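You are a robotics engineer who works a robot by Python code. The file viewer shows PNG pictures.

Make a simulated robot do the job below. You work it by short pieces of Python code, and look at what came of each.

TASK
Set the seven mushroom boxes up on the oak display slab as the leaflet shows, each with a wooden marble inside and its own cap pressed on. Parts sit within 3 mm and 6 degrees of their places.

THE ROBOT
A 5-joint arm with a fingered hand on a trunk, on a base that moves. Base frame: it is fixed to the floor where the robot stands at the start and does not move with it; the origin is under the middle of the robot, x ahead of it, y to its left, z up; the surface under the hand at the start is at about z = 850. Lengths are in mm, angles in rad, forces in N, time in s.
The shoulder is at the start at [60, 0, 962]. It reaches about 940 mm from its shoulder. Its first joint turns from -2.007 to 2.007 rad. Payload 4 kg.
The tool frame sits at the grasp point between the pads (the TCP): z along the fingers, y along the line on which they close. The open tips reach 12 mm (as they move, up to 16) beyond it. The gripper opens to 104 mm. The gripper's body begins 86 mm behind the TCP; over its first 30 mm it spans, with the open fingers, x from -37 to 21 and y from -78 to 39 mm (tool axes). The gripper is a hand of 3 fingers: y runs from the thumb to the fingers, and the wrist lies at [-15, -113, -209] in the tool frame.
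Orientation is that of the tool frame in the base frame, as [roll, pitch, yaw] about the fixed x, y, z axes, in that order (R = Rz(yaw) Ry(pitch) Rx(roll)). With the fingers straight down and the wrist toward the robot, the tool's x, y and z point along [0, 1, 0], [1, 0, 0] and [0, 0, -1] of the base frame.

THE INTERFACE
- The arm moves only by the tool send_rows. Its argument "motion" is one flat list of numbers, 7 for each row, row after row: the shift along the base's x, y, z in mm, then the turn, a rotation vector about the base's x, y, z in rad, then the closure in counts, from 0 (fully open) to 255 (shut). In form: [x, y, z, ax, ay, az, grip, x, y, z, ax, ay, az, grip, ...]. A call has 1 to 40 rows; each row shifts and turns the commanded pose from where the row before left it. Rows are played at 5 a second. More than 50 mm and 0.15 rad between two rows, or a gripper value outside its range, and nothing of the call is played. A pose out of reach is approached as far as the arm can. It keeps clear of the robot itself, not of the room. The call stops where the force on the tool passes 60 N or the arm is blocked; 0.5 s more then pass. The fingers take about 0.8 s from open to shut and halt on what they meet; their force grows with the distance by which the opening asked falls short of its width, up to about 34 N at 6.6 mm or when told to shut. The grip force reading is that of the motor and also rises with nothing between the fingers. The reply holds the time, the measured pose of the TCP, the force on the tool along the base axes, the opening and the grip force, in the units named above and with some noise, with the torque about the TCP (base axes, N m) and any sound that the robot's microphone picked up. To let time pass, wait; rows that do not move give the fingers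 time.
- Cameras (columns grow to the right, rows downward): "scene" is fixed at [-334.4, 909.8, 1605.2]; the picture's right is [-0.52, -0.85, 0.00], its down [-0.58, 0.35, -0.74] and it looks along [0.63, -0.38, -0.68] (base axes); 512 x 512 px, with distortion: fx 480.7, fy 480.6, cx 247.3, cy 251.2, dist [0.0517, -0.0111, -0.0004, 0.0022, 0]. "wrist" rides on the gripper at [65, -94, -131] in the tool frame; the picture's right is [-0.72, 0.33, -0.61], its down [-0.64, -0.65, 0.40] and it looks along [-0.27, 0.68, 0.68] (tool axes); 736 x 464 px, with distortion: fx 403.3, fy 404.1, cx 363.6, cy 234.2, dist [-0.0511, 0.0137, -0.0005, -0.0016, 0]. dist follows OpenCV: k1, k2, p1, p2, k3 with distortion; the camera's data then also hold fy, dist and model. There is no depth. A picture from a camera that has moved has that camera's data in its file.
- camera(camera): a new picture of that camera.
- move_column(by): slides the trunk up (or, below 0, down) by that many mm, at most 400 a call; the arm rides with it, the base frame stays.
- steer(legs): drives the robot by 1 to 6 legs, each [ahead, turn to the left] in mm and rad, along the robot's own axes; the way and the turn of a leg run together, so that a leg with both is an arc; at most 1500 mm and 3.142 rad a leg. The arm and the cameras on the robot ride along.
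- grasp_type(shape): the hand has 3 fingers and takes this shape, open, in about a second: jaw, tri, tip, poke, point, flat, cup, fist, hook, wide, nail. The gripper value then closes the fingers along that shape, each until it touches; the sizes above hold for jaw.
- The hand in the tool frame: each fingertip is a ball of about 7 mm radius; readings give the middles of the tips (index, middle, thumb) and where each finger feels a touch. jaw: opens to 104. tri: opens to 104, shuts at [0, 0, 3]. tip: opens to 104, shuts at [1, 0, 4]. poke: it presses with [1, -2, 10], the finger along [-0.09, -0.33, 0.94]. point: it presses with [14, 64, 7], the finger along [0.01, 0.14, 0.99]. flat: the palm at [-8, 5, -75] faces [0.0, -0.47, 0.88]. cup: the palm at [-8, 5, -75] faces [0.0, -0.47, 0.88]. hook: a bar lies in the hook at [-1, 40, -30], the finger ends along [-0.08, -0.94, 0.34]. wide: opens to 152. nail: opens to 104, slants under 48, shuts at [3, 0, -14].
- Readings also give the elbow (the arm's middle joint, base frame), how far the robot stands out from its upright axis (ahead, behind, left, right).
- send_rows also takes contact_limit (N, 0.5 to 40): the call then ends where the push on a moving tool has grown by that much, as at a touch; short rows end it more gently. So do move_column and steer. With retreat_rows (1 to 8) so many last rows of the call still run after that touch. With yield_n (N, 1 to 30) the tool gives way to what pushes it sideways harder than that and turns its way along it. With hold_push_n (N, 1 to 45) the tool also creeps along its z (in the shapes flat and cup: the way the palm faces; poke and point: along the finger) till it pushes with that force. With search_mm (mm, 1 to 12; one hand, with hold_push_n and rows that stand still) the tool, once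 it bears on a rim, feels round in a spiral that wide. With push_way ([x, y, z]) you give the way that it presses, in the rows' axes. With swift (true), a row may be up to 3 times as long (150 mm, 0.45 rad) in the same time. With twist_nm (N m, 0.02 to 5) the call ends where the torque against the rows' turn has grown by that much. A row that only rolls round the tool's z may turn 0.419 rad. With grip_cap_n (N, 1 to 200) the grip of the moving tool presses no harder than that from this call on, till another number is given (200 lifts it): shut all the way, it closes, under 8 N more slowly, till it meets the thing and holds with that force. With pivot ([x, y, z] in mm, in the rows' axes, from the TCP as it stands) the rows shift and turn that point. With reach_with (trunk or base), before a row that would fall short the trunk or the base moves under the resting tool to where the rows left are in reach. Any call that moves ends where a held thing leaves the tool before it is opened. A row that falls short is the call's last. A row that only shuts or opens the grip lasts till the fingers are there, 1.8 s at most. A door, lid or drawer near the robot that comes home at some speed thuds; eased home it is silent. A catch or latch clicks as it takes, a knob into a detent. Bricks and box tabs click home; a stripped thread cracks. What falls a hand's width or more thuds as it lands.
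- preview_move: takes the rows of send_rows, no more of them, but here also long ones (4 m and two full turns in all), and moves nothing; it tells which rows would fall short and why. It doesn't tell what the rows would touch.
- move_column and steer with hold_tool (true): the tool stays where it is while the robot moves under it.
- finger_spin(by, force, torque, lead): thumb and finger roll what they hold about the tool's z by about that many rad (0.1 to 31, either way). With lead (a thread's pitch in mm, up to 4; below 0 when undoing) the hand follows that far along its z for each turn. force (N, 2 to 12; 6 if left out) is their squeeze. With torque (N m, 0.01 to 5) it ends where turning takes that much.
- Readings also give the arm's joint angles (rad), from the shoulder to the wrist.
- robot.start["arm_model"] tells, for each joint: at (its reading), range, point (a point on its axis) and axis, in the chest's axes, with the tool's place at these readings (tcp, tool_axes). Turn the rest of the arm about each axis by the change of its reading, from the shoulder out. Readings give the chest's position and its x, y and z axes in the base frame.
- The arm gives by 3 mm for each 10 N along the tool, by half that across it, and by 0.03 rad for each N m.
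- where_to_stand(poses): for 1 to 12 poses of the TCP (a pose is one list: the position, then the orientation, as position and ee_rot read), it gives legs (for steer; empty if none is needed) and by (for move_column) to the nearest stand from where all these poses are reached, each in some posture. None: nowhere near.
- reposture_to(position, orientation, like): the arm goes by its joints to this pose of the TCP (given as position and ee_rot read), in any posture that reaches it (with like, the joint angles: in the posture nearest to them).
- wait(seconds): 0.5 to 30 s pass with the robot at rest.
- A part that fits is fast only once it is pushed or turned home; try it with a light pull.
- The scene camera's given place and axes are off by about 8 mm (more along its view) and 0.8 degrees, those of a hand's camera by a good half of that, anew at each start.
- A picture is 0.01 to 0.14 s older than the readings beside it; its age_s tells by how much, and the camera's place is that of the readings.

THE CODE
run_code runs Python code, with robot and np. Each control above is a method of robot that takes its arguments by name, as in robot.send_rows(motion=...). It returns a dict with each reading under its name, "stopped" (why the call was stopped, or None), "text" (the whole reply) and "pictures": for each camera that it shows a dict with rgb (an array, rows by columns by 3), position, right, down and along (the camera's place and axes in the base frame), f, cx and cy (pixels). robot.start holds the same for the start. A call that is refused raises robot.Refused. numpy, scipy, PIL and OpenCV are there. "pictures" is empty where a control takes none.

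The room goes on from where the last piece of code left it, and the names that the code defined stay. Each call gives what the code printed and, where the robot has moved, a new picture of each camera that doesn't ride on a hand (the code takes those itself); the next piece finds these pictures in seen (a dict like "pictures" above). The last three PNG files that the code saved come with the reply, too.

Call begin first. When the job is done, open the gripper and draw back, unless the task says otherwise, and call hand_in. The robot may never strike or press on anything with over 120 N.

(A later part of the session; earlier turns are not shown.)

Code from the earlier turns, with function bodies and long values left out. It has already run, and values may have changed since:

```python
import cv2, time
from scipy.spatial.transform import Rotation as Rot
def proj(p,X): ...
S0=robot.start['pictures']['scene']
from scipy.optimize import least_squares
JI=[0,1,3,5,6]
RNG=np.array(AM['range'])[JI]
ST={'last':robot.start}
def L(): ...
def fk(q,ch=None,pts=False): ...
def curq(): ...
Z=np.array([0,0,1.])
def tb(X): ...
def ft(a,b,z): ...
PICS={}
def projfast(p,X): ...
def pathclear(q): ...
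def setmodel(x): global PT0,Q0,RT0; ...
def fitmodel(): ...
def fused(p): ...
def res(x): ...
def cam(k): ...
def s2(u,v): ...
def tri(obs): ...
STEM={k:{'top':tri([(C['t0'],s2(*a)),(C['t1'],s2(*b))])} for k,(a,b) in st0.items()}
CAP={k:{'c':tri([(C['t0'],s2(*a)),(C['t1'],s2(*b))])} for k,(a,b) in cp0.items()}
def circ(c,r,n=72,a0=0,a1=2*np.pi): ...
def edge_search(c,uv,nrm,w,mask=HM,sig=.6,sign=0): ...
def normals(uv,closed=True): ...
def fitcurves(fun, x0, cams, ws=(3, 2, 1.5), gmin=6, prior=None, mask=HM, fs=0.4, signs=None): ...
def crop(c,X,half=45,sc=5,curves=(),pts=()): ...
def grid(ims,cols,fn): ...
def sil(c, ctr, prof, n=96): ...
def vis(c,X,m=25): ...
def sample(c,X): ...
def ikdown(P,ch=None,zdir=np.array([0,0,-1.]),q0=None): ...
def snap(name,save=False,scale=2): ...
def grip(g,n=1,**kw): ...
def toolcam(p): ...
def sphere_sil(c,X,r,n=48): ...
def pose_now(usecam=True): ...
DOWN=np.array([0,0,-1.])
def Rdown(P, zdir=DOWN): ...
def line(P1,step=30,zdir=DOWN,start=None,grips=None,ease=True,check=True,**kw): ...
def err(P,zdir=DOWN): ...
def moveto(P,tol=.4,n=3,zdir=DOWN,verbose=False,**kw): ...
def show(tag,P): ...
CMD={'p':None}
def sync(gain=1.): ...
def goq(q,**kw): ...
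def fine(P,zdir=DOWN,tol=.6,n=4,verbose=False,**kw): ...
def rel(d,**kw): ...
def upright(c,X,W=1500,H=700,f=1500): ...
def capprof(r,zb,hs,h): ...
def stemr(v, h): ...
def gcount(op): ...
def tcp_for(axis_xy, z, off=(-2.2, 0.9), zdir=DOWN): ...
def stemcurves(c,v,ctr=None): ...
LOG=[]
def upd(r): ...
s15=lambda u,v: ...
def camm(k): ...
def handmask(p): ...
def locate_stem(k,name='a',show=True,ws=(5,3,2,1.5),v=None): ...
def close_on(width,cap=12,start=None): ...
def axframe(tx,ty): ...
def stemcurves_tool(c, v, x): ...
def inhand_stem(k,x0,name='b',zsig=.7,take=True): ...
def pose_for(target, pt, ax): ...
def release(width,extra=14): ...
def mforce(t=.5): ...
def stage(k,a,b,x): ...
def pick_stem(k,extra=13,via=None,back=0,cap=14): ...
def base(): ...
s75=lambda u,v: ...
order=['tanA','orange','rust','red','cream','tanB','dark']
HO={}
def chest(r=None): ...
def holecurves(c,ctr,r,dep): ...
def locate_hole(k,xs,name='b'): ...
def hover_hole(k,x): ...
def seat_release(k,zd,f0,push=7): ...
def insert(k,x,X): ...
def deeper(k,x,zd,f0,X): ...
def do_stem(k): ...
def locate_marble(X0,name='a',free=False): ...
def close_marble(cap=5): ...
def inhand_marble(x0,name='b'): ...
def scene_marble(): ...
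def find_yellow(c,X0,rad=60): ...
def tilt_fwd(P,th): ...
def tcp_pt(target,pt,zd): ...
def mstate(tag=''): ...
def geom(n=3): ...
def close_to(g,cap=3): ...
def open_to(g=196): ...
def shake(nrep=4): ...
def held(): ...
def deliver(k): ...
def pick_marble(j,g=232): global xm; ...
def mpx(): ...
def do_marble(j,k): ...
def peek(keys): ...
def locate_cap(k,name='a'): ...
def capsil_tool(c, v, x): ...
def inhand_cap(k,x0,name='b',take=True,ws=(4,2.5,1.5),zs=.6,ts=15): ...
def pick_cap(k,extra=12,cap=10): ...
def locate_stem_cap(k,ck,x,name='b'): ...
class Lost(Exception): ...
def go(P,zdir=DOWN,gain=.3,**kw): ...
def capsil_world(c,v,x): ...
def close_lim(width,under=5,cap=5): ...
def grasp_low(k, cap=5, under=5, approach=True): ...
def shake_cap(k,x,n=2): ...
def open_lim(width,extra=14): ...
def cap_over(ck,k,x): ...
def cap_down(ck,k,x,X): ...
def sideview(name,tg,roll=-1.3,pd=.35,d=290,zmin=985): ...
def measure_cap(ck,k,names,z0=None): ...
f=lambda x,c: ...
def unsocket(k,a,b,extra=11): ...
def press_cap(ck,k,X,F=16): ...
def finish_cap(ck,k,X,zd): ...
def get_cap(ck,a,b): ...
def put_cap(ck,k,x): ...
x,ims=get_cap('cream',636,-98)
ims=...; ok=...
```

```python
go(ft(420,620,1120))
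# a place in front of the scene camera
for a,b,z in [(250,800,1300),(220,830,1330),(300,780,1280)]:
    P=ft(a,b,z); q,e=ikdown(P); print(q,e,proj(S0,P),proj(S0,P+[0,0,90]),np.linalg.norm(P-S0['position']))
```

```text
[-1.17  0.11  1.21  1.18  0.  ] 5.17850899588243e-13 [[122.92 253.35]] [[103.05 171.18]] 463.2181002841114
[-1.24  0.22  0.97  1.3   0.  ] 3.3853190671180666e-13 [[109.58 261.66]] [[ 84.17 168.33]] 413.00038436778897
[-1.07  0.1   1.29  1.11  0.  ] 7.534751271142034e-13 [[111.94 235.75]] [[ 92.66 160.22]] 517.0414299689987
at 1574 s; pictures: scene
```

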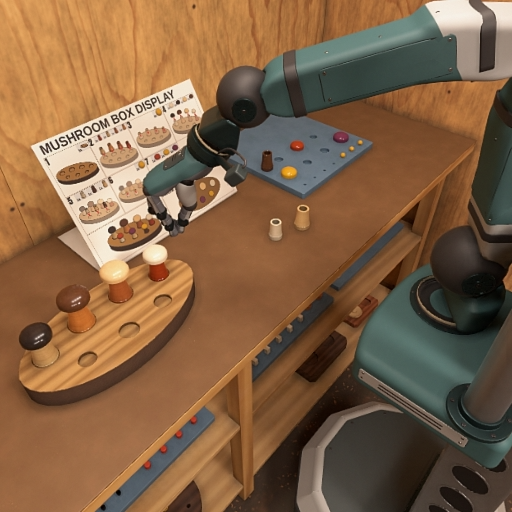

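```python
def q_facing(axis,P0,q0):
    def f(q):
        p,R=fk(q); c=p+R@[0,30,-20]; d=S0['position']-c; d/=np.linalg.norm(d)
        return np.r_[(R@axis-d)*500,(c-P0)*.3]
    o=least_squares(f,q0,bounds=(RNG[:,0]+.1,RNG[:,1]-.1)); p,R=fk(o.x); print(o.x,np.linalg.norm(o.fun[:3])/500,tb(p),proj(S0,p)); return o.x
qa=q_facing(np.array([1.,0,0]),ft(230,790,1310),np.array([-1.2,.2,1.1,1.1,.7]))
print(pathclear(qa)); goq(ikdown(ft(250,790,1290))[0]); goq(qa)
def handview(ax_u,ax_v,off,ur,vr,sc=7):
    s=robot.camera(camera='scene')['pictures']['scene']; p,R=pose_now()
    uu,vv=np.meshgrid(np.arange(ur[0],ur[1],1/sc),np.arange(vr[0],vr[1],1/sc))
    P=off+uu.reshape(-1,1)*np.array(ax_u)+vv.reshape(-1,1)*np.array(ax_v)
    m=projfast(s,p+P@R.T).reshape(*uu.shape,2).astype(np.float32); im=cv2.remap(s['rgb'],m[...,0],m[...,1],cv2.INTER_CUBIC)
    for u in range(ur[0],ur[1],10):
        for v in range(vr[0],vr[1],10): cv2.circle(im,((u-ur[0])*sc,(v-vr[0])*sc),2,(0,255,0),-1)
    for t in L()['fingertips']: cv2.circle(im,(int((np.dot(t,ax_u)-ur[0])*sc),int((np.dot(t,ax_v)-vr[0])*sc)),7*sc,(0,255,255),1)
    return im
ims=[]
for op in (52,36,22,10):
    grip(gcount(op),3,grip_cap_n=6); print(op,L()['opening'],L()['fingertips']); ims.append(handview([0,1,0],[0,0,1],np.array([0,0,0.]),(-80,90),(-100,30),sc=5))
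grid(ims,2,'g.png')
```

```text
[-1.2  -0.21  2.13 -0.28  0.74] 0.0010122251326166916 [ 223.83  833.81 1274.29] [[115.46 306.46]]
(348, 1109, 497, 575)
52 51.5 [[5.8, 32.6, 4.1], [-10.6, 34.1, 3.8], [0.3, -33.8, 4.0]]
36 36.8 [[6.2, 26.3, 3.5], [-11.2, 25.4, 4.3], [0.3, -26.1, 2.8]]
22 24.0 [[6.4, 18.1, 4.0], [-11.3, 18.1, 3.8], [-0.3, -18.7, 2.4]]
10 12.7 [[6.2, 14.1, 3.9], [-10.4, 14.0, 3.4], [0.3, -13.9, 2.9]]
at 1585 s; pictures: scene, g.png
```

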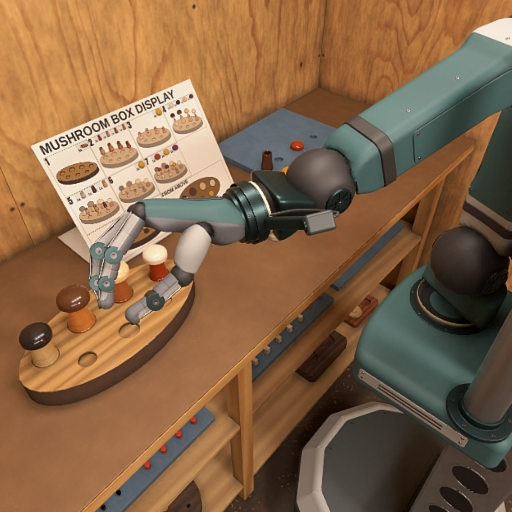

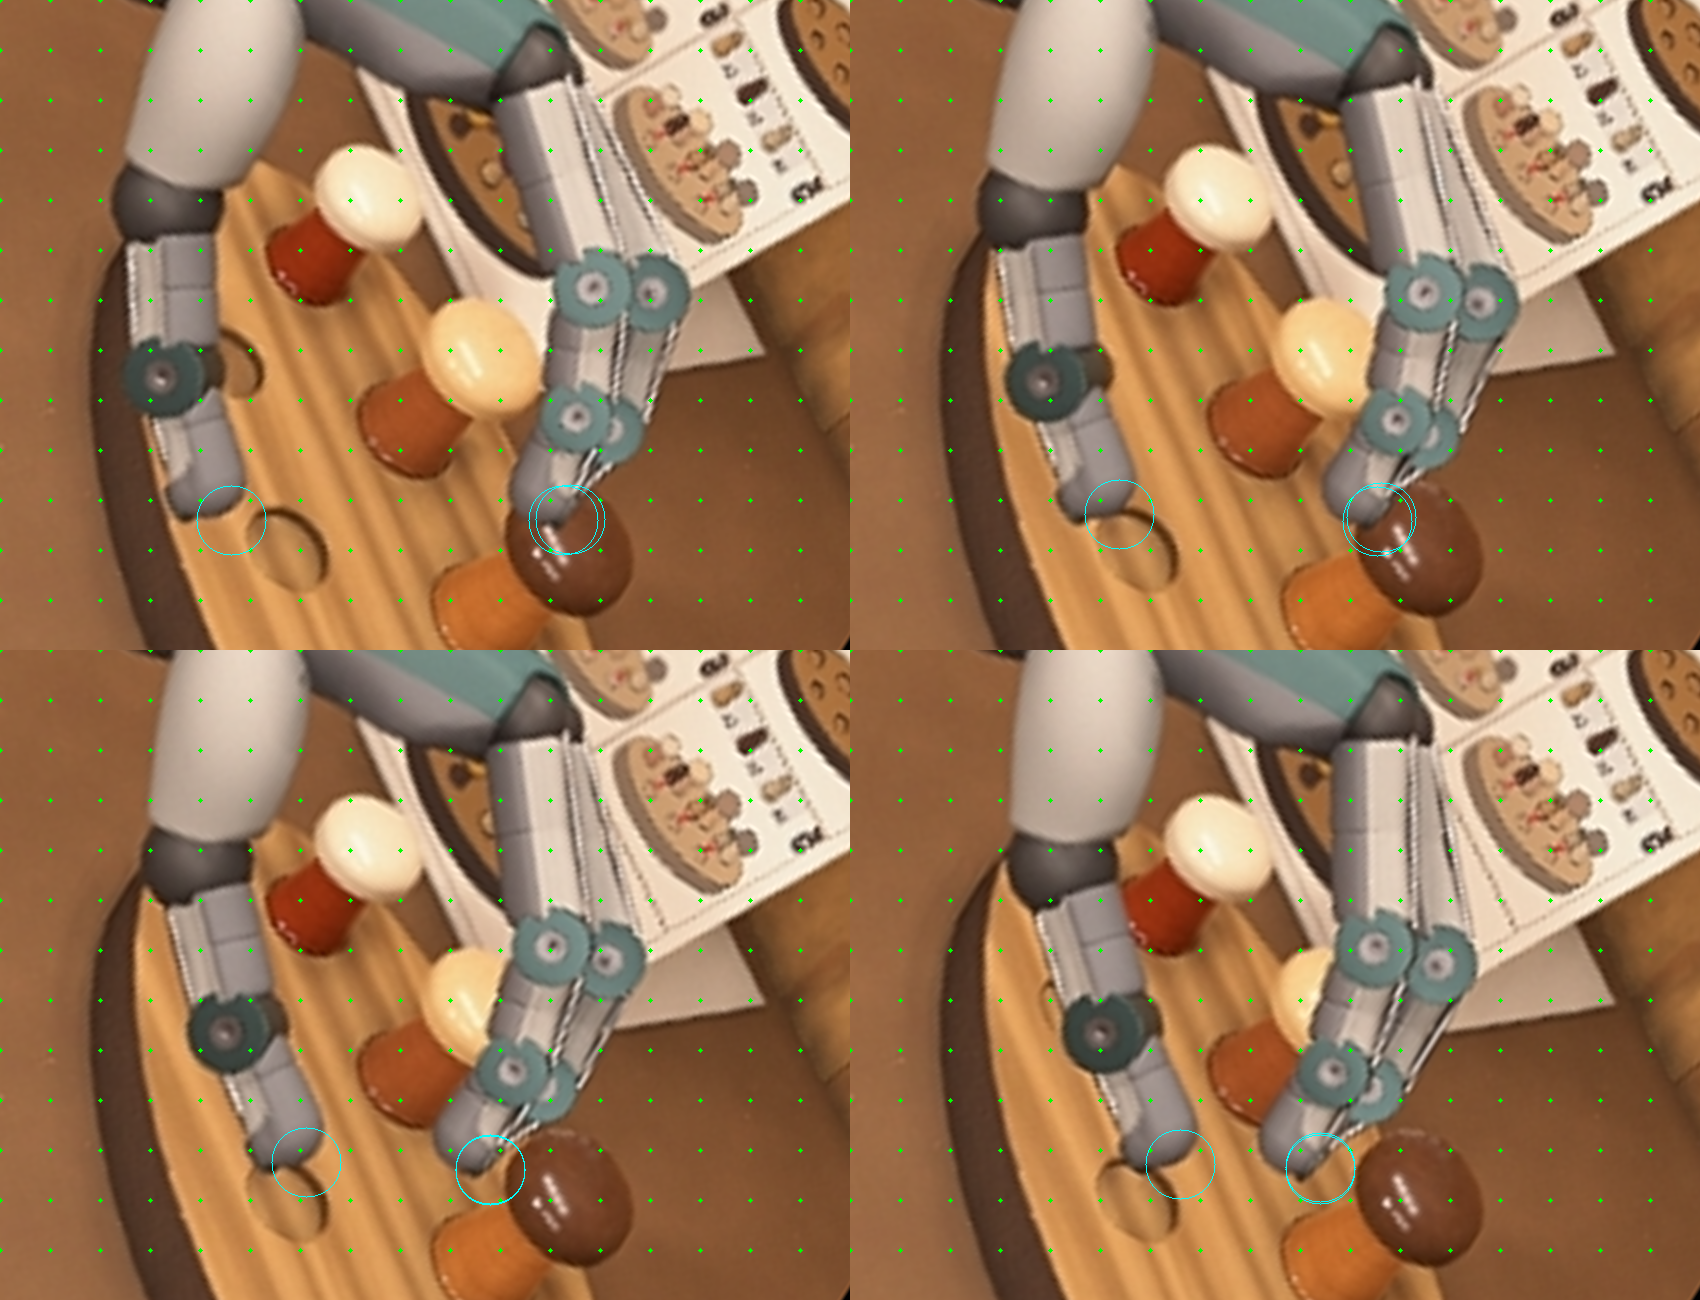

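```python
goq(ikdown(ft(300,700,1250))[0]); goq(ikdown(ft(480,450,1100))[0]); sync()
OPS=[12,23,36,52]
FM={'mP':[(42,-30.5),(45.7,-32),(50.5,-33),(55,-35)],'mD':[(28.5,-5),(33,-5),(40,-6.3),(47,-7.5)],'iP':[(29.7,-34),(35,-34.5),(39.5,-35),(43,-36)],'iD':[(21.3,-9.5),(27.5,-9.5),(34,-10),(40,-10)]}
def fingerballs(op):
    g=lambda k:[np.polyval(np.polyfit(OPS,[a[i] for a in FM[k]],1),op) for i in (0,1)]
    out=[]
    for pre,xs in (('i',(6.2,8,9.5,11)),('m',(-11,-13,-15,-17))):
        P=[np.r_[xs[0],op/2+7,3.8],np.r_[xs[1],g(pre+'D')],np.r_[xs[2],g(pre+'P')],np.r_[xs[3],31.5,-81.5]]; Rr=[7.5,7.5,9,10]
        for a,b,ra,rb in zip(P,P[1:],Rr,Rr[1:]):
            for s in np.linspace(0,1,8): out.append(np.r_[a+(b-a)*s,ra+(rb-ra)*s])
    P=[np.r_[0,-op/2-7.5,3],np.r_[3,-op/2-17,-18],np.r_[8,-op*.2-32,-52]]
    for a,b in zip(P,P[1:]):
        for s in np.linspace(0,1,8): out.append(np.r_[a+(b-a)*s,11])
    return np.array(out)
PAIR={'tanA':'black','orange':'brown','rust':'tan','red':'cream','cream':'red','tanB':'purple','dark':'yellow'}
def cloud(k,withcap=True):
    top=STEM[k]['top'] if k in order[:4] else np.r_[HO[k]['c'][:2],886+STEM[k]['H']]; v=CAP[PAIR[k]]
    P=[circ(top-[0,0,d],stemr(STEM[k],STEM[k]['H']-d),40) for d in np.arange(0,36,4)]
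    if withcap: P+=[circ(top+[0,0,z],r,60) for r,z in capprof(v['r'],0,v['hs'],v['h'])+[(v['r'],3.5)]]
    return np.concatenate(P)
def clearance(k,sh,op,dz,obs):
    top=np.r_[HO[k]['c'][:2],886+STEM[k]['H']]; rad=top-ft(sh[0],sh[1],0); rad[2]=0; rad/=np.linalg.norm(rad)
    a=-np.arcsin(13/np.linalg.norm((top-ft(sh[0],sh[1],0))[:2])); rad=Rot.from_rotvec([0,0,a]).apply(rad)
    R=np.c_[np.cross(Z,rad),rad,-Z]; T=top+[0,0,dz]-R@[-3,2,0]; Bs=fingerballs(op); best=99
    for up in np.arange(0,60,3):
        W=T+[0,0,up]+Bs[:,:3]@R.T; best=min(best,(np.linalg.norm(W[:,None]-obs[None],axis=2).min(1)-Bs[:,3]).min())
    return round(best,1)
back=np.concatenate([cloud(k) for k in order[:4]])
for lat in (314,400,500,600,680,740,800,860):
    print(lat,[(k,clearance(k,(61,lat),2*STEM[k]['ro']+9,-10,back),clearance(k,(61,lat),21,14,back),clearance(k,(61,lat),2*CAP[PAIR[k]]['r']+9,6.5,back)) for k in order[4:]])
```

```text
314 [('cream', np.float64(-7.8), np.float64(4.3), np.float64(-7.4)), ('tanB', np.float64(5.4), np.float64(18.1), np.float64(4.9)), ('dark', np.float64(2.3), np.float64(14.1), np.float64(1.9))]
400 [('cream', np.float64(-7.7), np.float64(5.4), np.float64(-6.7)), ('tanB', np.float64(6.7), np.float64(19.3), np.float64(6.0)), ('dark', np.float64(6.2), np.float64(16.9), np.float64(5.6))]
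500 [('cream', np.float64(-3.6), np.float64(8.1), np.float64(-2.7)), ('tanB', np.float64(11.0), np.float64(22.4), np.float64(10.0)), ('dark', np.float64(11.4), np.float64(17.8), np.float64(9.4))]
600 [('cream', np.float64(1.2), np.float64(12.8), np.float64(0.2)), ('tanB', np.float64(16.3), np.float64(26.9), np.float64(13.5)), ('dark', np.float64(2.6), np.float64(12.6), np.float64(4.9))]
680 [('cream', np.float64(1.1), np.float64(12.3), np.float64(0.8)), ('tanB', np.float64(12.0), np.float64(23.1), np.float64(13.0)), ('dark', np.float64(-3.1), np.float64(9.9), np.float64(-1.2))]
740 [('cream', np.float64(2.7), np.float64(12.7), np.float64(2.8)), ('tanB', np.float64(9.0), np.float64(21.4), np.float64(9.5)), ('dark', np.float64(-5.3), np.float64(9.2), np.float64(-3.7))]
800 [('cream', np.float64(2.6), np.float64(10.0), np.float64(1.7)), ('tanB', np.float64(7.7), np.float64(21.0), np.float64(7.9)), ('dark', np.float64(-5.4), np.float64(9.5), np.float64(-4.2))]
860 [('cream', np.float64(0.3), np.float64(8.8), np.float64(-1.0)), ('tanB', np.float64(8.5), np.float64(21.8), np.float64(8.2)), ('dark', np.float64(-4.0), np.float64(10.6), np.float64(-3.2))]
at 1589 s; pictures: scene
```

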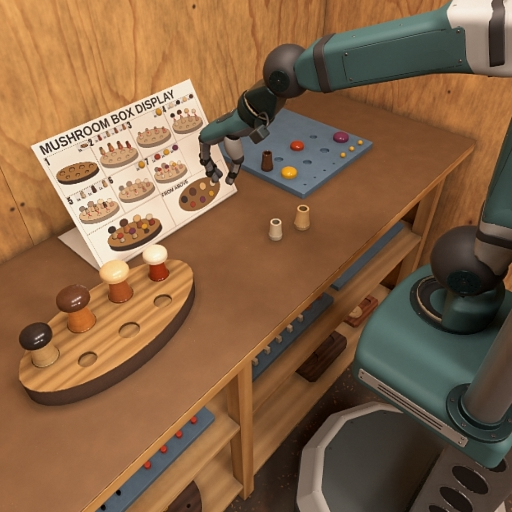

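```python
def Rrel(al,be,phi):
    # tool orientation for arm-plane azimuth phi, closing line raised by al, and roll joint be
    ax=np.array([0,.6,.8]); R0=np.array([[0,1,0],[1,0,0],[0,0,-1.]]); Rr=R0@Rot.from_rotvec(ax*be).as_matrix()
    from scipy.optimize import brentq
    pit=brentq(lambda a:(Rot.from_rotvec([0,a,0]).as_matrix()@Rr)[2,1]-np.sin(al),-.8,.8)
    return Rot.from_rotvec([0,0,phi]).as_matrix()@Rot.from_rotvec([0,pit,0]).as_matrix()@Rr
def orient(P,al,be,sh=None):
    s=ft(*sh,0) if sh is not None else chest()[0]+chest()[1]@[60,0,0]
    d=(P-s)[:2]; phi=np.arctan2(d[1],d[0])
    for i in range(4):
        R=Rrel(al,be,phi); w=P+R@[-15,-113.5,-209.3]-s; phi=np.arctan2(w[1],w[0])
    return Rrel(al,be,phi)
from scipy.spatial import cKDTree
def clearance2(k,sh,op,dz,tree,al,be,zc=3.5):
    top=np.r_[HO[k]['c'][:2],886+STEM[k]['H']]; g=top+[0,0,dz-zc]; R=orient(g,al,be,sh); T=g-R@[-3,2,zc]; Bs=fingerballs(op)
    W=np.concatenate([T+[0,0,up]+Bs[:,:3]@R.T for up in np.arange(0,60,3)])
    return (tree.query(W)[0]-np.tile(Bs[:,3],20)).min()
tree=cKDTree(back)
for lat in (314,420,520,620,760):
  for al in (0,.1):
    print(lat,al,'cream stem',np.array([clearance2('cream',(61,lat),31,-10,tree,al,be) for be in (-.7,-.5,-.3,-.15,0,.15,.3,.5,.7)]).round(1),' cap',np.array([clearance2('cream',(61,lat),43,7,tree,al,be) for be in (-.7,-.5,-.3,-.15,0,.15,.3,.5,.7)]).round(1))
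for be in (-.5,-.3,.3,.5):
    R=Rrel(0,be,0); print(be,'side tilt',np.degrees(np.arcsin(R[2,0])).round(1),'yaw',np.degrees(np.arctan2(R[1,1],R[0,1])).round(1))
```

```text
314 0 cream stem [15.7  8.4 -2.3 -7.4 -8.  -4.6  1.9  3.4 -5.4]  cap [14.2  6.7 -1.  -4.8 -5.9 -3.7  1.2  4.8 -3.8]
314 0.1 cream stem [17.1 10.8  1.8 -2.7 -3.9 -1.1  5.   4.3 -3.5]  cap [15.6  8.   1.7 -1.6 -2.4 -0.3  3.8  7.3 -3.4]
420 0 cream stem [12.2  3.5 -5.6 -7.6 -6.  -0.1  4.   0.8 -4.7]  cap [ 9.8  2.4 -3.7 -5.2 -4.   0.4  3.7  2.2 -7.1]
420 0.1 cream stem [13.8  7.1 -0.8 -3.2 -1.9  3.3  8.8  2.1 -3.1]  cap [11.4  4.6 -0.3 -1.8 -0.6  3.3  6.5  3.3 -5.7]
520 0 cream stem [ 8.2 -1.8 -7.  -6.6 -1.4  3.   5.3 -1.2 -4.6]  cap [ 5.1 -1.4 -4.8 -3.9  0.2  3.1  4.6 -2.9 -7.5]
520 0.1 cream stem [10.4  2.8 -2.3 -1.9  2.3  7.7  7.8  0.3 -2.4]  cap [ 7.   1.4 -1.2 -0.3  3.2  5.8  7.1 -0.5 -5.2]
620 0 cream stem [ 1.6 -6.3 -6.1 -1.5  2.   4.1  1.9 -2.6 -0.7]  cap [ 0.1 -4.1 -3.2  1.   2.2  4.1  1.  -5.4 -4.6]
620 0.1 cream stem [ 5.8 -0.9 -1.7  2.2  6.3  8.2  3.5 -0.3  1.9]  cap [ 2.8 -0.4  0.4  3.9  5.1  6.5  4.2 -1.5 -1.2]
760 0 cream stem [-6.7 -5.6  0.1  0.5  4.3  0.7 -0.6  3.4 11.9]  cap [-4.1 -1.2  0.4  1.6  5.2 -0.2 -2.6  0.5  9.2]
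760 0.1 cream stem [-1.6 -1.4  3.7  4.   7.4  3.7  2.8  6.8 14.8]  cap [-0.2  2.   3.2  4.2  7.4  3.9  2.   4.5 11.6]
-0.5 side tilt -18.1 yaw 22.6
-0.3 side tilt -10.5 yaw 13.7
0.3 side tilt 10.5 yaw -13.7
0.5 side tilt 18.1 yaw -22.6
at 1589 s; pictures: none, as the robot has not moved
```

```python
bes=(-.3,-.15,0,.1,.15,.2,.25,.3,.4)
for k in ('tanB','dark'):
    others=[o for o in order[4:] if o!=k]
    tr=cKDTree(np.concatenate([back]+[cloud(o) for o in others]))
    for al in (0,.05):
        print(k,al,'stem',np.array([clearance2(k,None,2*STEM[k]['ro']+7,-10,tr,al,be) for be in bes]).round(1),'cap',np.array([clearance2(k,None,2*CAP[PAIR[k]]['r']+5,7,tr,al,be) for be in bes]).round(1))
tr=cKDTree(np.concatenate([back]+[cloud(o) for o in ('tanB','dark')]))
print('cream stem',[round(clearance2('cream',None,32,-10,tr,.03,be),1) for be in (-.5,-.55,-.6)])
print('cream marble',[round(clearance2('cream',None,19,14,tr,al,be),1) for al,be in ((0,0),(.05,0),(.1,0),(0,.2),(0,.3),(0,-.3),(0,-.4))])
for lat in (700,730,760,790,820): print(lat,[round(clearance2('cream',(61,lat),44,7,tr,al,0),1) for al in (0,.05)])
```

```text
tanB 0 stem [12.8  7.8  6.   6.9  8.   9.3 11.1 13.  15.8] cap [12.6  8.3  6.3  6.8  7.4  8.5  9.8 11.4 15.3]
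tanB 0.05 stem [14.8  9.9  8.2  8.9  9.9 11.1 12.9 14.7 16.1] cap [14.2 10.1  8.4  8.8  9.4 10.4 11.6 13.1 16.6]
dark 0 stem [ 4.6  1.7  2.9  5.8  7.6  9.8 12.1  9.6  3.5] cap [ 5.3  2.7  3.4  5.6  7.2  9.  11.  12.4  9.4]
dark 0.05 stem [ 6.7  3.8  4.7  7.5  9.3 11.5 12.7  9.6  3.3] cap [ 7.   4.8  5.5  7.4  8.9 10.5 12.5 14.   9.9]
cream stem [np.float64(9.2), np.float64(11.2), np.float64(12.8)]
cream marble [np.float64(4.8), np.float64(6.6), np.float64(8.3), np.float64(7.2), np.float64(9.7), np.float64(7.5), np.float64(9.8)]
700 [np.float64(2.8), np.float64(4.1)]
730 [np.float64(3.7), np.float64(4.9)]
760 [np.float64(5.0), np.float64(6.2)]
790 [np.float64(3.1), np.float64(5.1)]
820 [np.float64(1.6), np.float64(3.6)]
at 1589 s; pictures: none, as the robot has not moved
```

```python
def tiltvec(ax):
    ax=ax/np.linalg.norm(ax); k=np.cross([0,0,1.],ax); s=np.linalg.norm(k)
    return (k/s*np.arctan2(s,ax[2]))[:2]*1000 if s>1e-9 else np.zeros(2)
def posed(target,pt,al,be):
    R=orient(np.array(target,float),al,be); T=target-R@pt
    R=orient(T,al,be); return target-R@pt,R[:,2]
def inhand2(k,x0,ws=(3,2,1.5),take=True):
    v=STEM[k]
    if take: snap('b')
    p=PICS['b']; c=toolcam(p); c['mask']=handmask(p); x0=np.array(x0,float)
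    f=lambda x,c:stemcurves_tool(c,v,x)
    x,e,n=fitcurves(f,x0,[c],ws=ws,prior=lambda x:[(x[2]-x0[2])*.6],gmin=4)
    ft_=lambda x:x[:3]+axframe(*x[3:])[:,2]*v['H']
    jump=np.linalg.norm(ft_(x)-ft_(x0))
    print('in hand',k,'top',x[:3],'tilt',np.degrees(x[3:]/1000),'foot',ft_(x),'e',round(e,2),n,'jump %.1f'%jump,'gf',L()['grip_force'])
    return x,ft_(x),axframe(*x[3:])[:,2],crop(c,x[:3]+axframe(*x[3:])[:,2]*18,half=100,sc=3,curves=f(x,c)),jump
GP=np.array([-2.8,2.0,3.5])
def pick_stem2(k,al,be):
    v=STEM[k]; ims=[]
    grip(gcount(2*v['ro']+14),2,grip_cap_n=10)
    T,zd=posed(v['top']+[0,0,28],GP,al,be)
    go(np.r_[T[:2],1010],zd); go(T,zd); upd(robot.wait(seconds=.5))
    X,ok,im=locate_stem(k); ims.append(im)
    if not ok: return None,ims
    T,zd=posed(X-[0,0,13.5],GP,al,be)
    fine(T+[0,0,28],zd,tol=.9,n=1); r=go(T,zd,contact_limit=3,step=5,ease=False)
    if r['stopped']: return None,ims
    fine(T,zd,tol=.9,n=2,contact_limit=3); p,R=pose_now(); x0=np.r_[R.T@(X-p),tiltvec(R.T@DOWN)]; print('expected',x0)
    close_lim(2*v['ro'],11,10)
    go(CMD['p']+[0,0,6],zd,step=3); upd(robot.wait(seconds=2)); x,foot,ax,im,j=inhand2(k,x0,ws=(6,4,2.5,1.5)); ims.append(im)
    upd(robot.wait(seconds=3)); x,foot,ax,im,j=inhand2(k,x); ST['zd']=zd
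    return x,ims
def hover2(k,x):
    h=HO[k]['c']; ax=axframe(*x[3:])[:,2]; foot=x[:3]+ax*STEM[k]['H']
    zd=CMD['R'][:,2]; go(np.r_[CMD['p'][:2],965],zd,step=15)
    if tb(CMD['p'])[1]<200:
        T,zd=pose_for(ft(560,230,925),foot,ax); go(T,zd,step=20)
    T,zd=pose_for(ft(480,450,925),foot,ax); go(T,zd,step=20)
    x,foot,ax,im,j=inhand2(k,x,ws=(5,3,2,1.5))
    T,zd=pose_for(ft(465,500,965),foot,ax); go(T,zd,step=15,gain=0)
    T,zd=pose_for(h+[0,0,72],foot,ax); go(T,zd,step=20)
    T,zd=pose_for(h+[0,0,52],foot,ax); go(T,zd,step=10); upd(robot.wait(seconds=.5))
    x,foot,ax,im,j=inhand2(k,x,ws=(5,3,2,1.5)); X,im2=locate_hole(k,x)
    return x,X,[im,im2]
go(ft(500,330,1040))
x,ims=pick_stem2('cream',.02,-.55); grid(ims,2,'g.png'); print(curq())
```

```text
locate cream shift [ 1.36 -1.18] e 0.22 n 144
expected [ -7.49   1.92  -9.    21.23 363.1 ]
closed: open 20.8 gf 10.0 F [-0.1, 0.3, 1.0] tips [[6.0, 16.8, 4.1], [-11.4, 17.7, 3.4], [0.6, -16.0, 2.9]] [[4.6, 12.8, 4.1], [-10.9, 12.8, 3.4], [-1.5, -10.5, 3.2]]
in hand cream top [ -7.54   1.72 -10.65] tilt [ 2.89 19.35] foot [ 7.14 -0.48 31.12] e 0.07 63 jump 2.3 gf 10.0
in hand cream top [ -7.52   1.69 -10.69] tilt [ 2.87 19.34] foot [ 7.15 -0.49 31.08] e 0.07 63 jump 0.0 gf 10.2
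[ 0.04  0.13  2.51 -0.25 -0.55]
at 1612 s; pictures: scene, g.png
```

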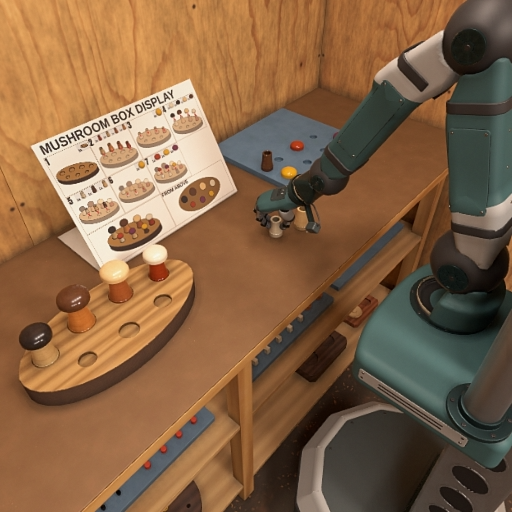

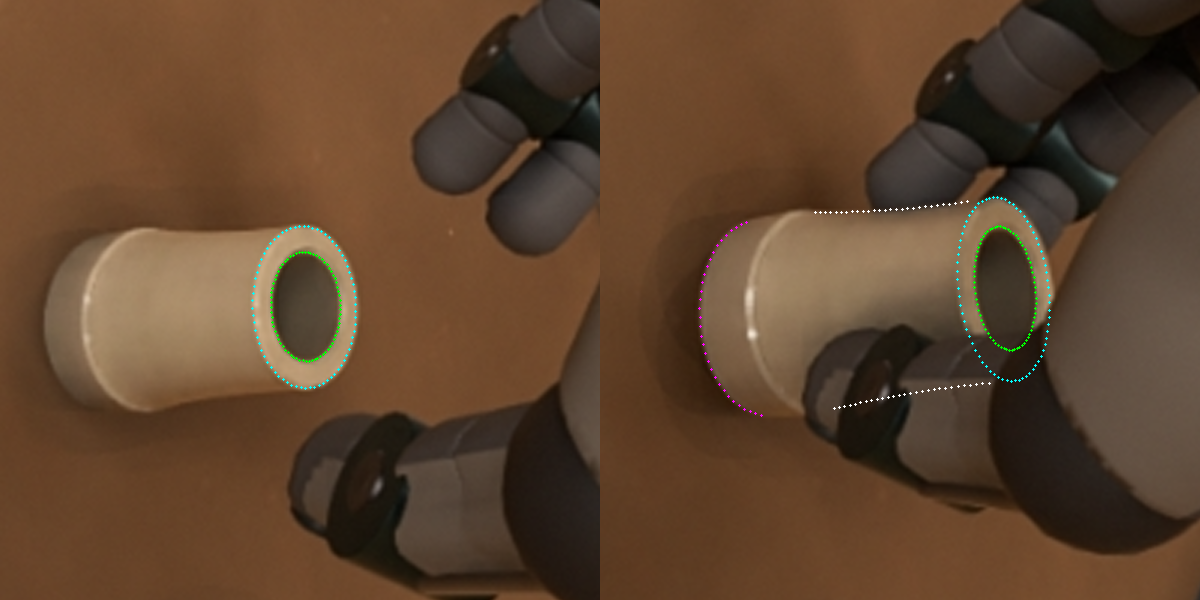

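```python
for k in ('cream','tanB'):
    for a in ('ri','ro','rb'): STEM[k][a]*=1.011
x[2]=-9.2; x[1]+=1; x[0]-=.7
x,foot,ax,im,j=inhand2('cream',x)
x,X,ims=hover2('cream',x); print(curq())
def live_clear(tree,dz=0):
    p,R=pose_now(); t=np.array(L()['fingertips']); op=(t[1,1]+t[0,1])-14; Bs=fingerballs(op)
    return (tree.query(p+[0,0,dz]+Bs[:,:3]@R.T)[0]-Bs[:,3]).min().round(1)
print([live_clear(tree,-d) for d in (0,15,30,45,59)])
grid(ims,2,'g.png')
```

```text
in hand cream top [-8.17  2.11 -9.82] tilt [ 2.76 19.84] foot [ 6.87  0.01 31.82] e 0.09 61 jump 1.0 gf 10.2
in hand cream top [-8.11  2.15 -9.87] tilt [ 2.86 19.33] foot [ 6.55 -0.02 31.91] e 0.07 62 jump 0.3 gf 9.8
in hand cream top [ -8.14   1.75 -10.16] tilt [ 2.87 18.64] foot [ 6.02 -0.43 31.78] e 0.11 63 jump 0.7 gf 10.4
hole cream shift [1.34 0.51] dr 0.21 e 0.17 n 70
[-0.86  0.48  1.67  0.23 -0.5 ]
[np.float64(30.9), np.float64(21.1), np.float64(14.9), np.float64(13.0), np.float64(12.2)]
at 1625 s; pictures: scene, g.png
```

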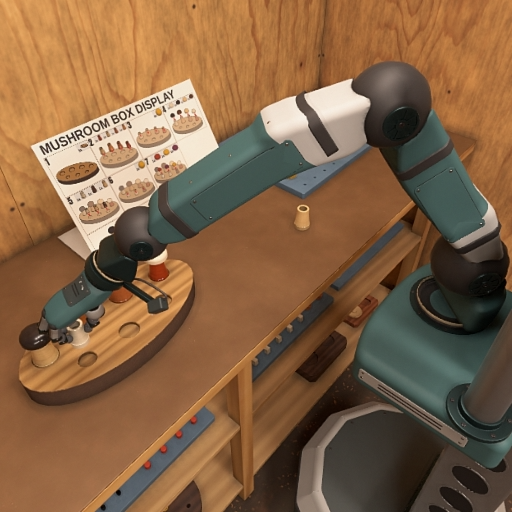

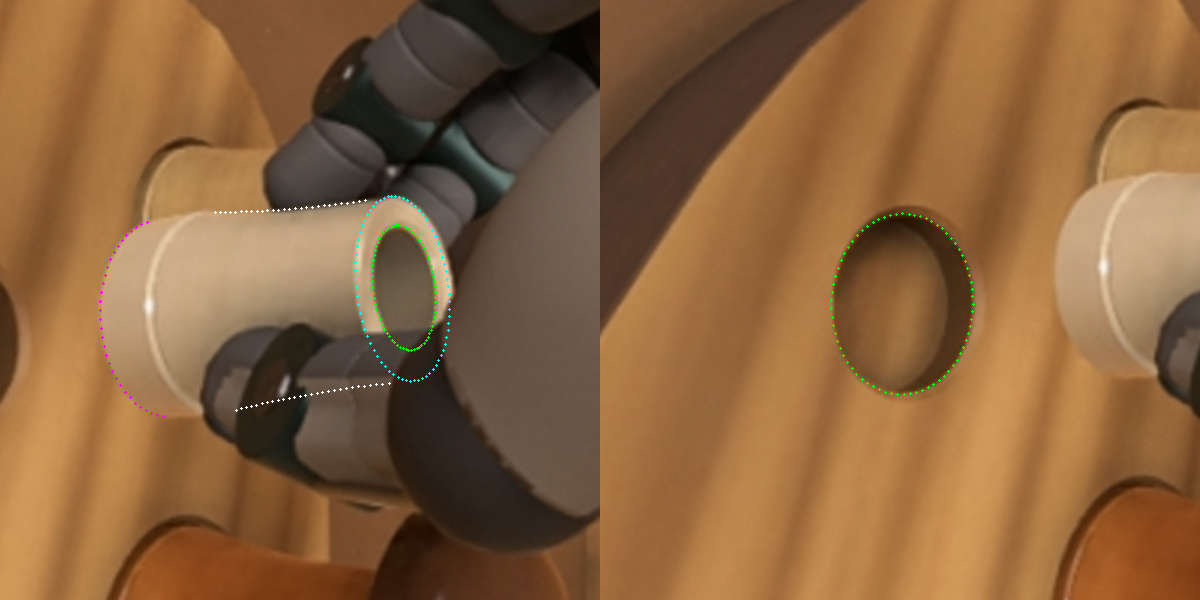

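```python
def insert2(k,x,X):
    ims=[]; ax=axframe(*x[3:])[:,2]; foot=x[:3]+ax*STEM[k]['H']
    T,zd=pose_for(X+[0,0,16],foot,ax); go(T,zd,step=10,contact_limit=3)
    o=inhand2(k,x,ws=(2.5,1.5))
    if o[4]<2.5: x,foot,ax=o[:3]
    T,zd=pose_for(X+[0,0,5],foot,ax); fine(T,zd,tol=.6,n=3,contact_limit=3)
    o=inhand2(k,x,ws=(1.5,1.2)); ims.append(o[3]); p,R=pose_now(); print('foot - hole',p+R@foot-X)
    f0=mforce()
    r=go(CMD['p']-[0,0,17],zd,step=1.5,ease=False,contact_limit=4,gain=0); f1=mforce()
    p,R=pose_now(); print('foot - hole',p+R@foot-X,'F',f1-f0)
    d=deeper(k,x,zd,f0,X)
    snap('b'); c=toolcam(PICS['b']); ims.append(crop(c,x[:3]+ax*18,half=100,sc=3,curves=stemcurves_tool(c,STEM[k],x)[:2]))
    ST.update(x=x,zd=zd,f0=f0,X=X)
    return d,zd,f0,ims
def seat2(k,zd,f0):
    v=STEM[k]
    r=go(CMD['p']-[0,0,3.5],zd,step=1,ease=False,contact_limit=7,gain=0); f1=mforce(); print('press',f1-f0)
    go(CMD['p']+[0,0,1.5],zd,gain=0)
    open_lim(2*v['ro'],extra=6); print('clear',live_clear(tree)); go(CMD['p']+[0,0,40],zd,step=8,contact_limit=4)
    v['top']=np.r_[HO[k]['c'][:2],886+v['H']]
    X,ok,im=locate_stem(k)
    if ok: v['top']=(X+v['top'])/2
    go(np.r_[CMD['p'][:2],1030],zd,step=15); return im
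X=HO['cream']['c']+.3*(X-HO['cream']['c'])
d,zd,f0,ims=insert2('cream',x,X); grid(ims,2,'g.png')
```

```text
in hand cream top [ -7.98   1.65 -10.37] tilt [ 2.9  18.49] foot [ 6.07 -0.56 31.61] e 0.08 64 jump 0.2 gf 9.8
in hand cream top [ -7.82   1.67 -10.16] tilt [ 2.78 18.49] foot [ 6.24 -0.44 31.83] e 0.11 64 jump 0.3 gf 10.2
foot - hole [-0.08  0.2   5.08]
STOP stopped in row 12: the force on the tool changed by as much as was asked; the commanded pose now lies on the row's line, as far along as the tool got
foot - hole [ 0.24  0.74 -6.26] F [-0.4  -0.78  2.37]
STOP stopped in row 4: the force on the tool changed by as much as was asked; the commanded pose now lies on the row's line, as far along as the tool got
 deeper: foot - hole [ 0.09  0.13 -6.99] F [ 0.39 -0.24  2.74]
at 1637 s; pictures: scene, g.png
```

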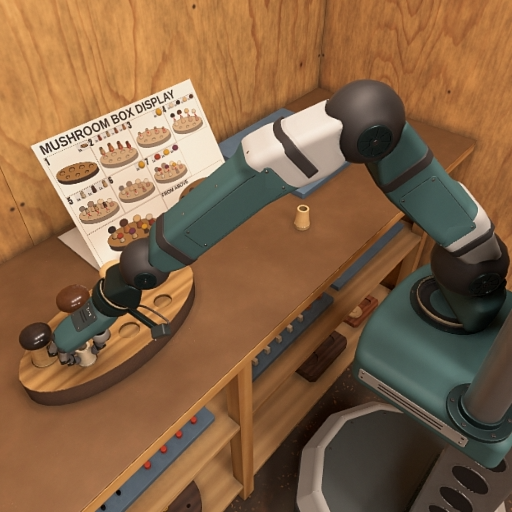

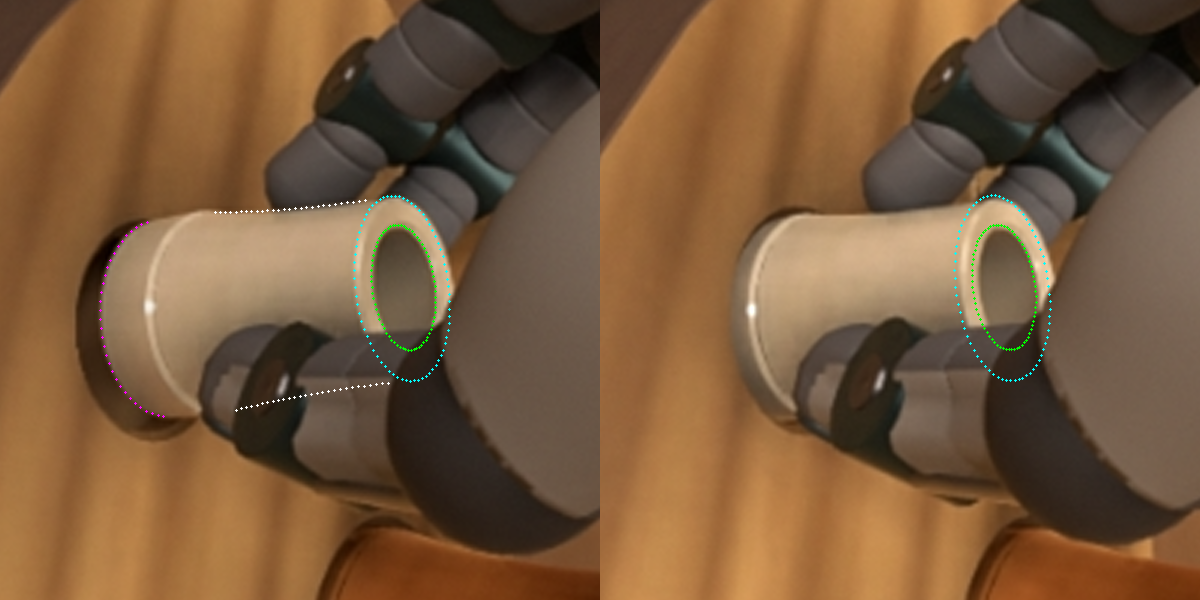

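```python
im=seat2('cream',zd,f0); ims=[im]
go(ft(470,500,1030)); go(ft(470,300,1020))
x,i2=pick_stem2('tanB',.02,.15); ims+=i2[1:]
if x is not None:
    x,X,i2=hover2('tanB',x); ims+=i2; print([live_clear(tree,-d) for d in (0,15,30,45,59)])
grid(ims,2,'g.png')
```

```text
press [-1.17  0.16  7.37]
clear 8.7
locate cream shift [2.04 1.33] e 0.23 n 123
locate tanB shift [ 0.43 -0.44] e 0.24 n 113
expected [ -1.67   2.57 -10.2   19.84 -92.11]
closed: open 24.7 gf 8.5 F [-0.5, 0.4, 0.1] tips [[6.7, 18.0, 3.3], [-10.4, 20.2, 2.8], [0.3, -17.8, 3.0]] [[3.5, 12.8, 3.2], [-9.7, 15.4, 3.9], [-0.9, -12.1, 3.1]]
in hand tanB top [-2.36  2.61 -9.02] tilt [ 2.15 -6.29] foot [-8.12  0.65 43.16] e 0.14 98 jump 2.1 gf 7.8
in hand tanB top [-3.12  2.7  -8.91] tilt [ 2.38 -5.31] foot [-7.98  0.52 43.35] e 0.09 101 jump 0.3 gf 8.0
in hand tanB top [-3.23  2.75 -8.95] tilt [ 2.47 -5.16] foot [-7.96  0.49 43.32] e 0.1 101 jump 0.0 gf 8.9
in hand tanB top [-3.29  2.69 -9.12] tilt [ 2.39 -5.08] foot [-7.94  0.51 43.17] e 0.13 98 jump 0.2 gf 8.5
hole tanB shift [ 1.23 -0.6 ] dr 0.3 e 0.26 n 53
[np.float64(36.6), np.float64(28.8), np.float64(22.4), np.float64(16.1), np.float64(12.6)]
at 1684 s; pictures: scene, g.png
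```

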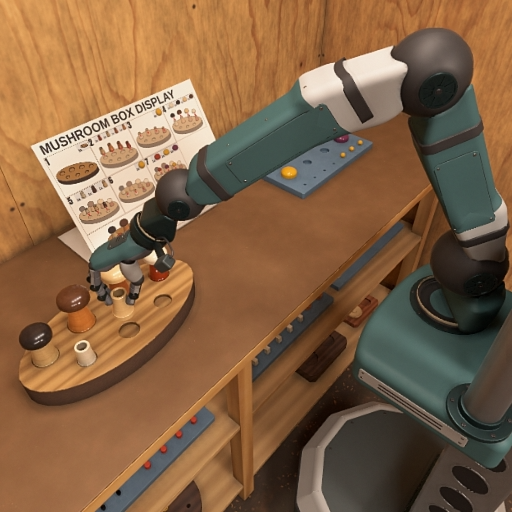

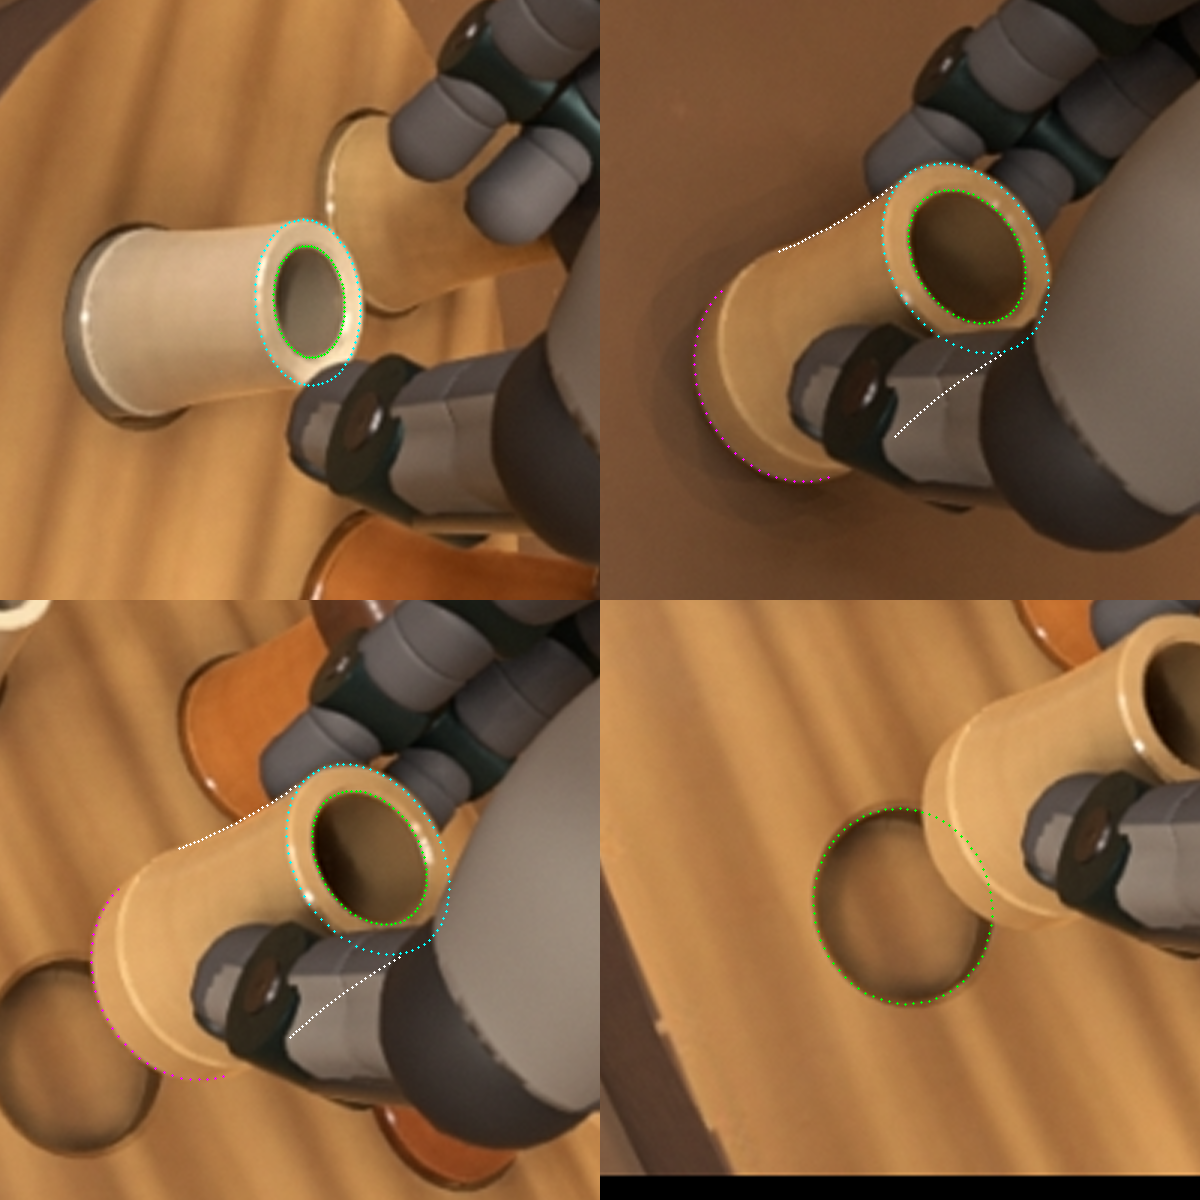

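```python
def biascheck(n=40):
    D=[]
    for e in LOG[-n:]:
        D.append(np.array(e['position'])-fk(np.array(e['joint angles'])[JI],chest(e))[0])
    print('read - fk',np.mean(D,0),np.std(D,0),LOG[-1]['chest position'],LOG[-1]['robot x, y, heading'])
biascheck()
X=HO['tanB']['c']+.6*(X-HO['tanB']['c'])
d,zd,f0,ims=insert2('tanB',x,X)
if d[2]<-5.5:
    ims=ims[1:]+[seat2('tanB',zd,f0)]
    go(ft(500,480,1030)); go(ft(560,200,1020))
    x,i2=pick_stem2('dark',.02,.2); ims+=i2
    if x is not None:
        x,X,i2=hover2('dark',x); ims+=i2; print([live_clear(tree,-d) for d in (0,15,30,45,59)])
grid(ims,3,'g.png')
```

```text
read - fk [-2.16  0.59 -0.15] [0.93 0.62 0.9 ] [-88.5, 301.0, 1053.1] [-90.1, 300.7, 0.298]
in hand tanB top [-3.3   2.63 -9.18] tilt [ 2.47 -5.1 ] foot [-7.97  0.38 43.1 ] e 0.11 101 jump 0.1 gf 8.6
in hand tanB top [-3.35  2.68 -9.08] tilt [ 2.51 -5.07] foot [-8.    0.39 43.19] e 0.09 102 jump 0.1 gf 7.9
foot - hole [-0.14 -0.46  4.7 ]
STOP stopped in row 12: the force on the tool changed by as much as was asked; the commanded pose now lies on the row's line, as far along as the tool got
foot - hole [-0.05 -0.51 -7.24] F [0.55 0.46 1.26]
press [1.21 1.58 5.51]
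clear 9.6
locate tanB shift [ 1.11 -0.52] e 0.19 n 91
locate dark shift [ 1.02 -0.35] e 0.15 n 100
expected [  -0.67    3.23  -10.06   19.95 -121.96]
closed: open 23.5 gf 6.6 F [-0.1, 0.9, 1.5] tips [[5.8, 16.8, 3.9], [-10.5, 18.5, 3.1], [-0.7, -17.2, 2.7]] [[2.5, 12.7, 2.9], [-8.2, 15.0, 4.2], [0.4, -12.1, 2.7]]
in hand dark top [ -2.4    1.29 -10.45] tilt [ 0.95 -5.08] foot [-6.69  0.49 37.8 ] e 0.11 80 jump 1.8 gf 6.9
in hand dark top [ -2.33   1.21 -10.58] tilt [ 0.92 -5.1 ] foot [-6.64  0.44 37.67] e 0.1 81 jump 0.2 gf 6.7
in hand dark top [-3.09  1.65 -9.63] tilt [ 0.93 -4.41] foot [-6.81  0.87 38.66] e 0.12 91 jump 1.1 gf 6.9
in hand dark top [-3.13  1.57 -9.71] tilt [ 0.84 -4.25] foot [-6.72  0.86 38.59] e 0.15 83 jump 0.1 gf 6.5
hole dark shift [-0.1  -0.59] dr 0.22 e 0.23 n 54
[np.float64(32.8), np.float64(25.1), np.float64(18.7), np.float64(12.5), np.float64(10.3)]
at 1743 s; pictures: scene, g.png
```

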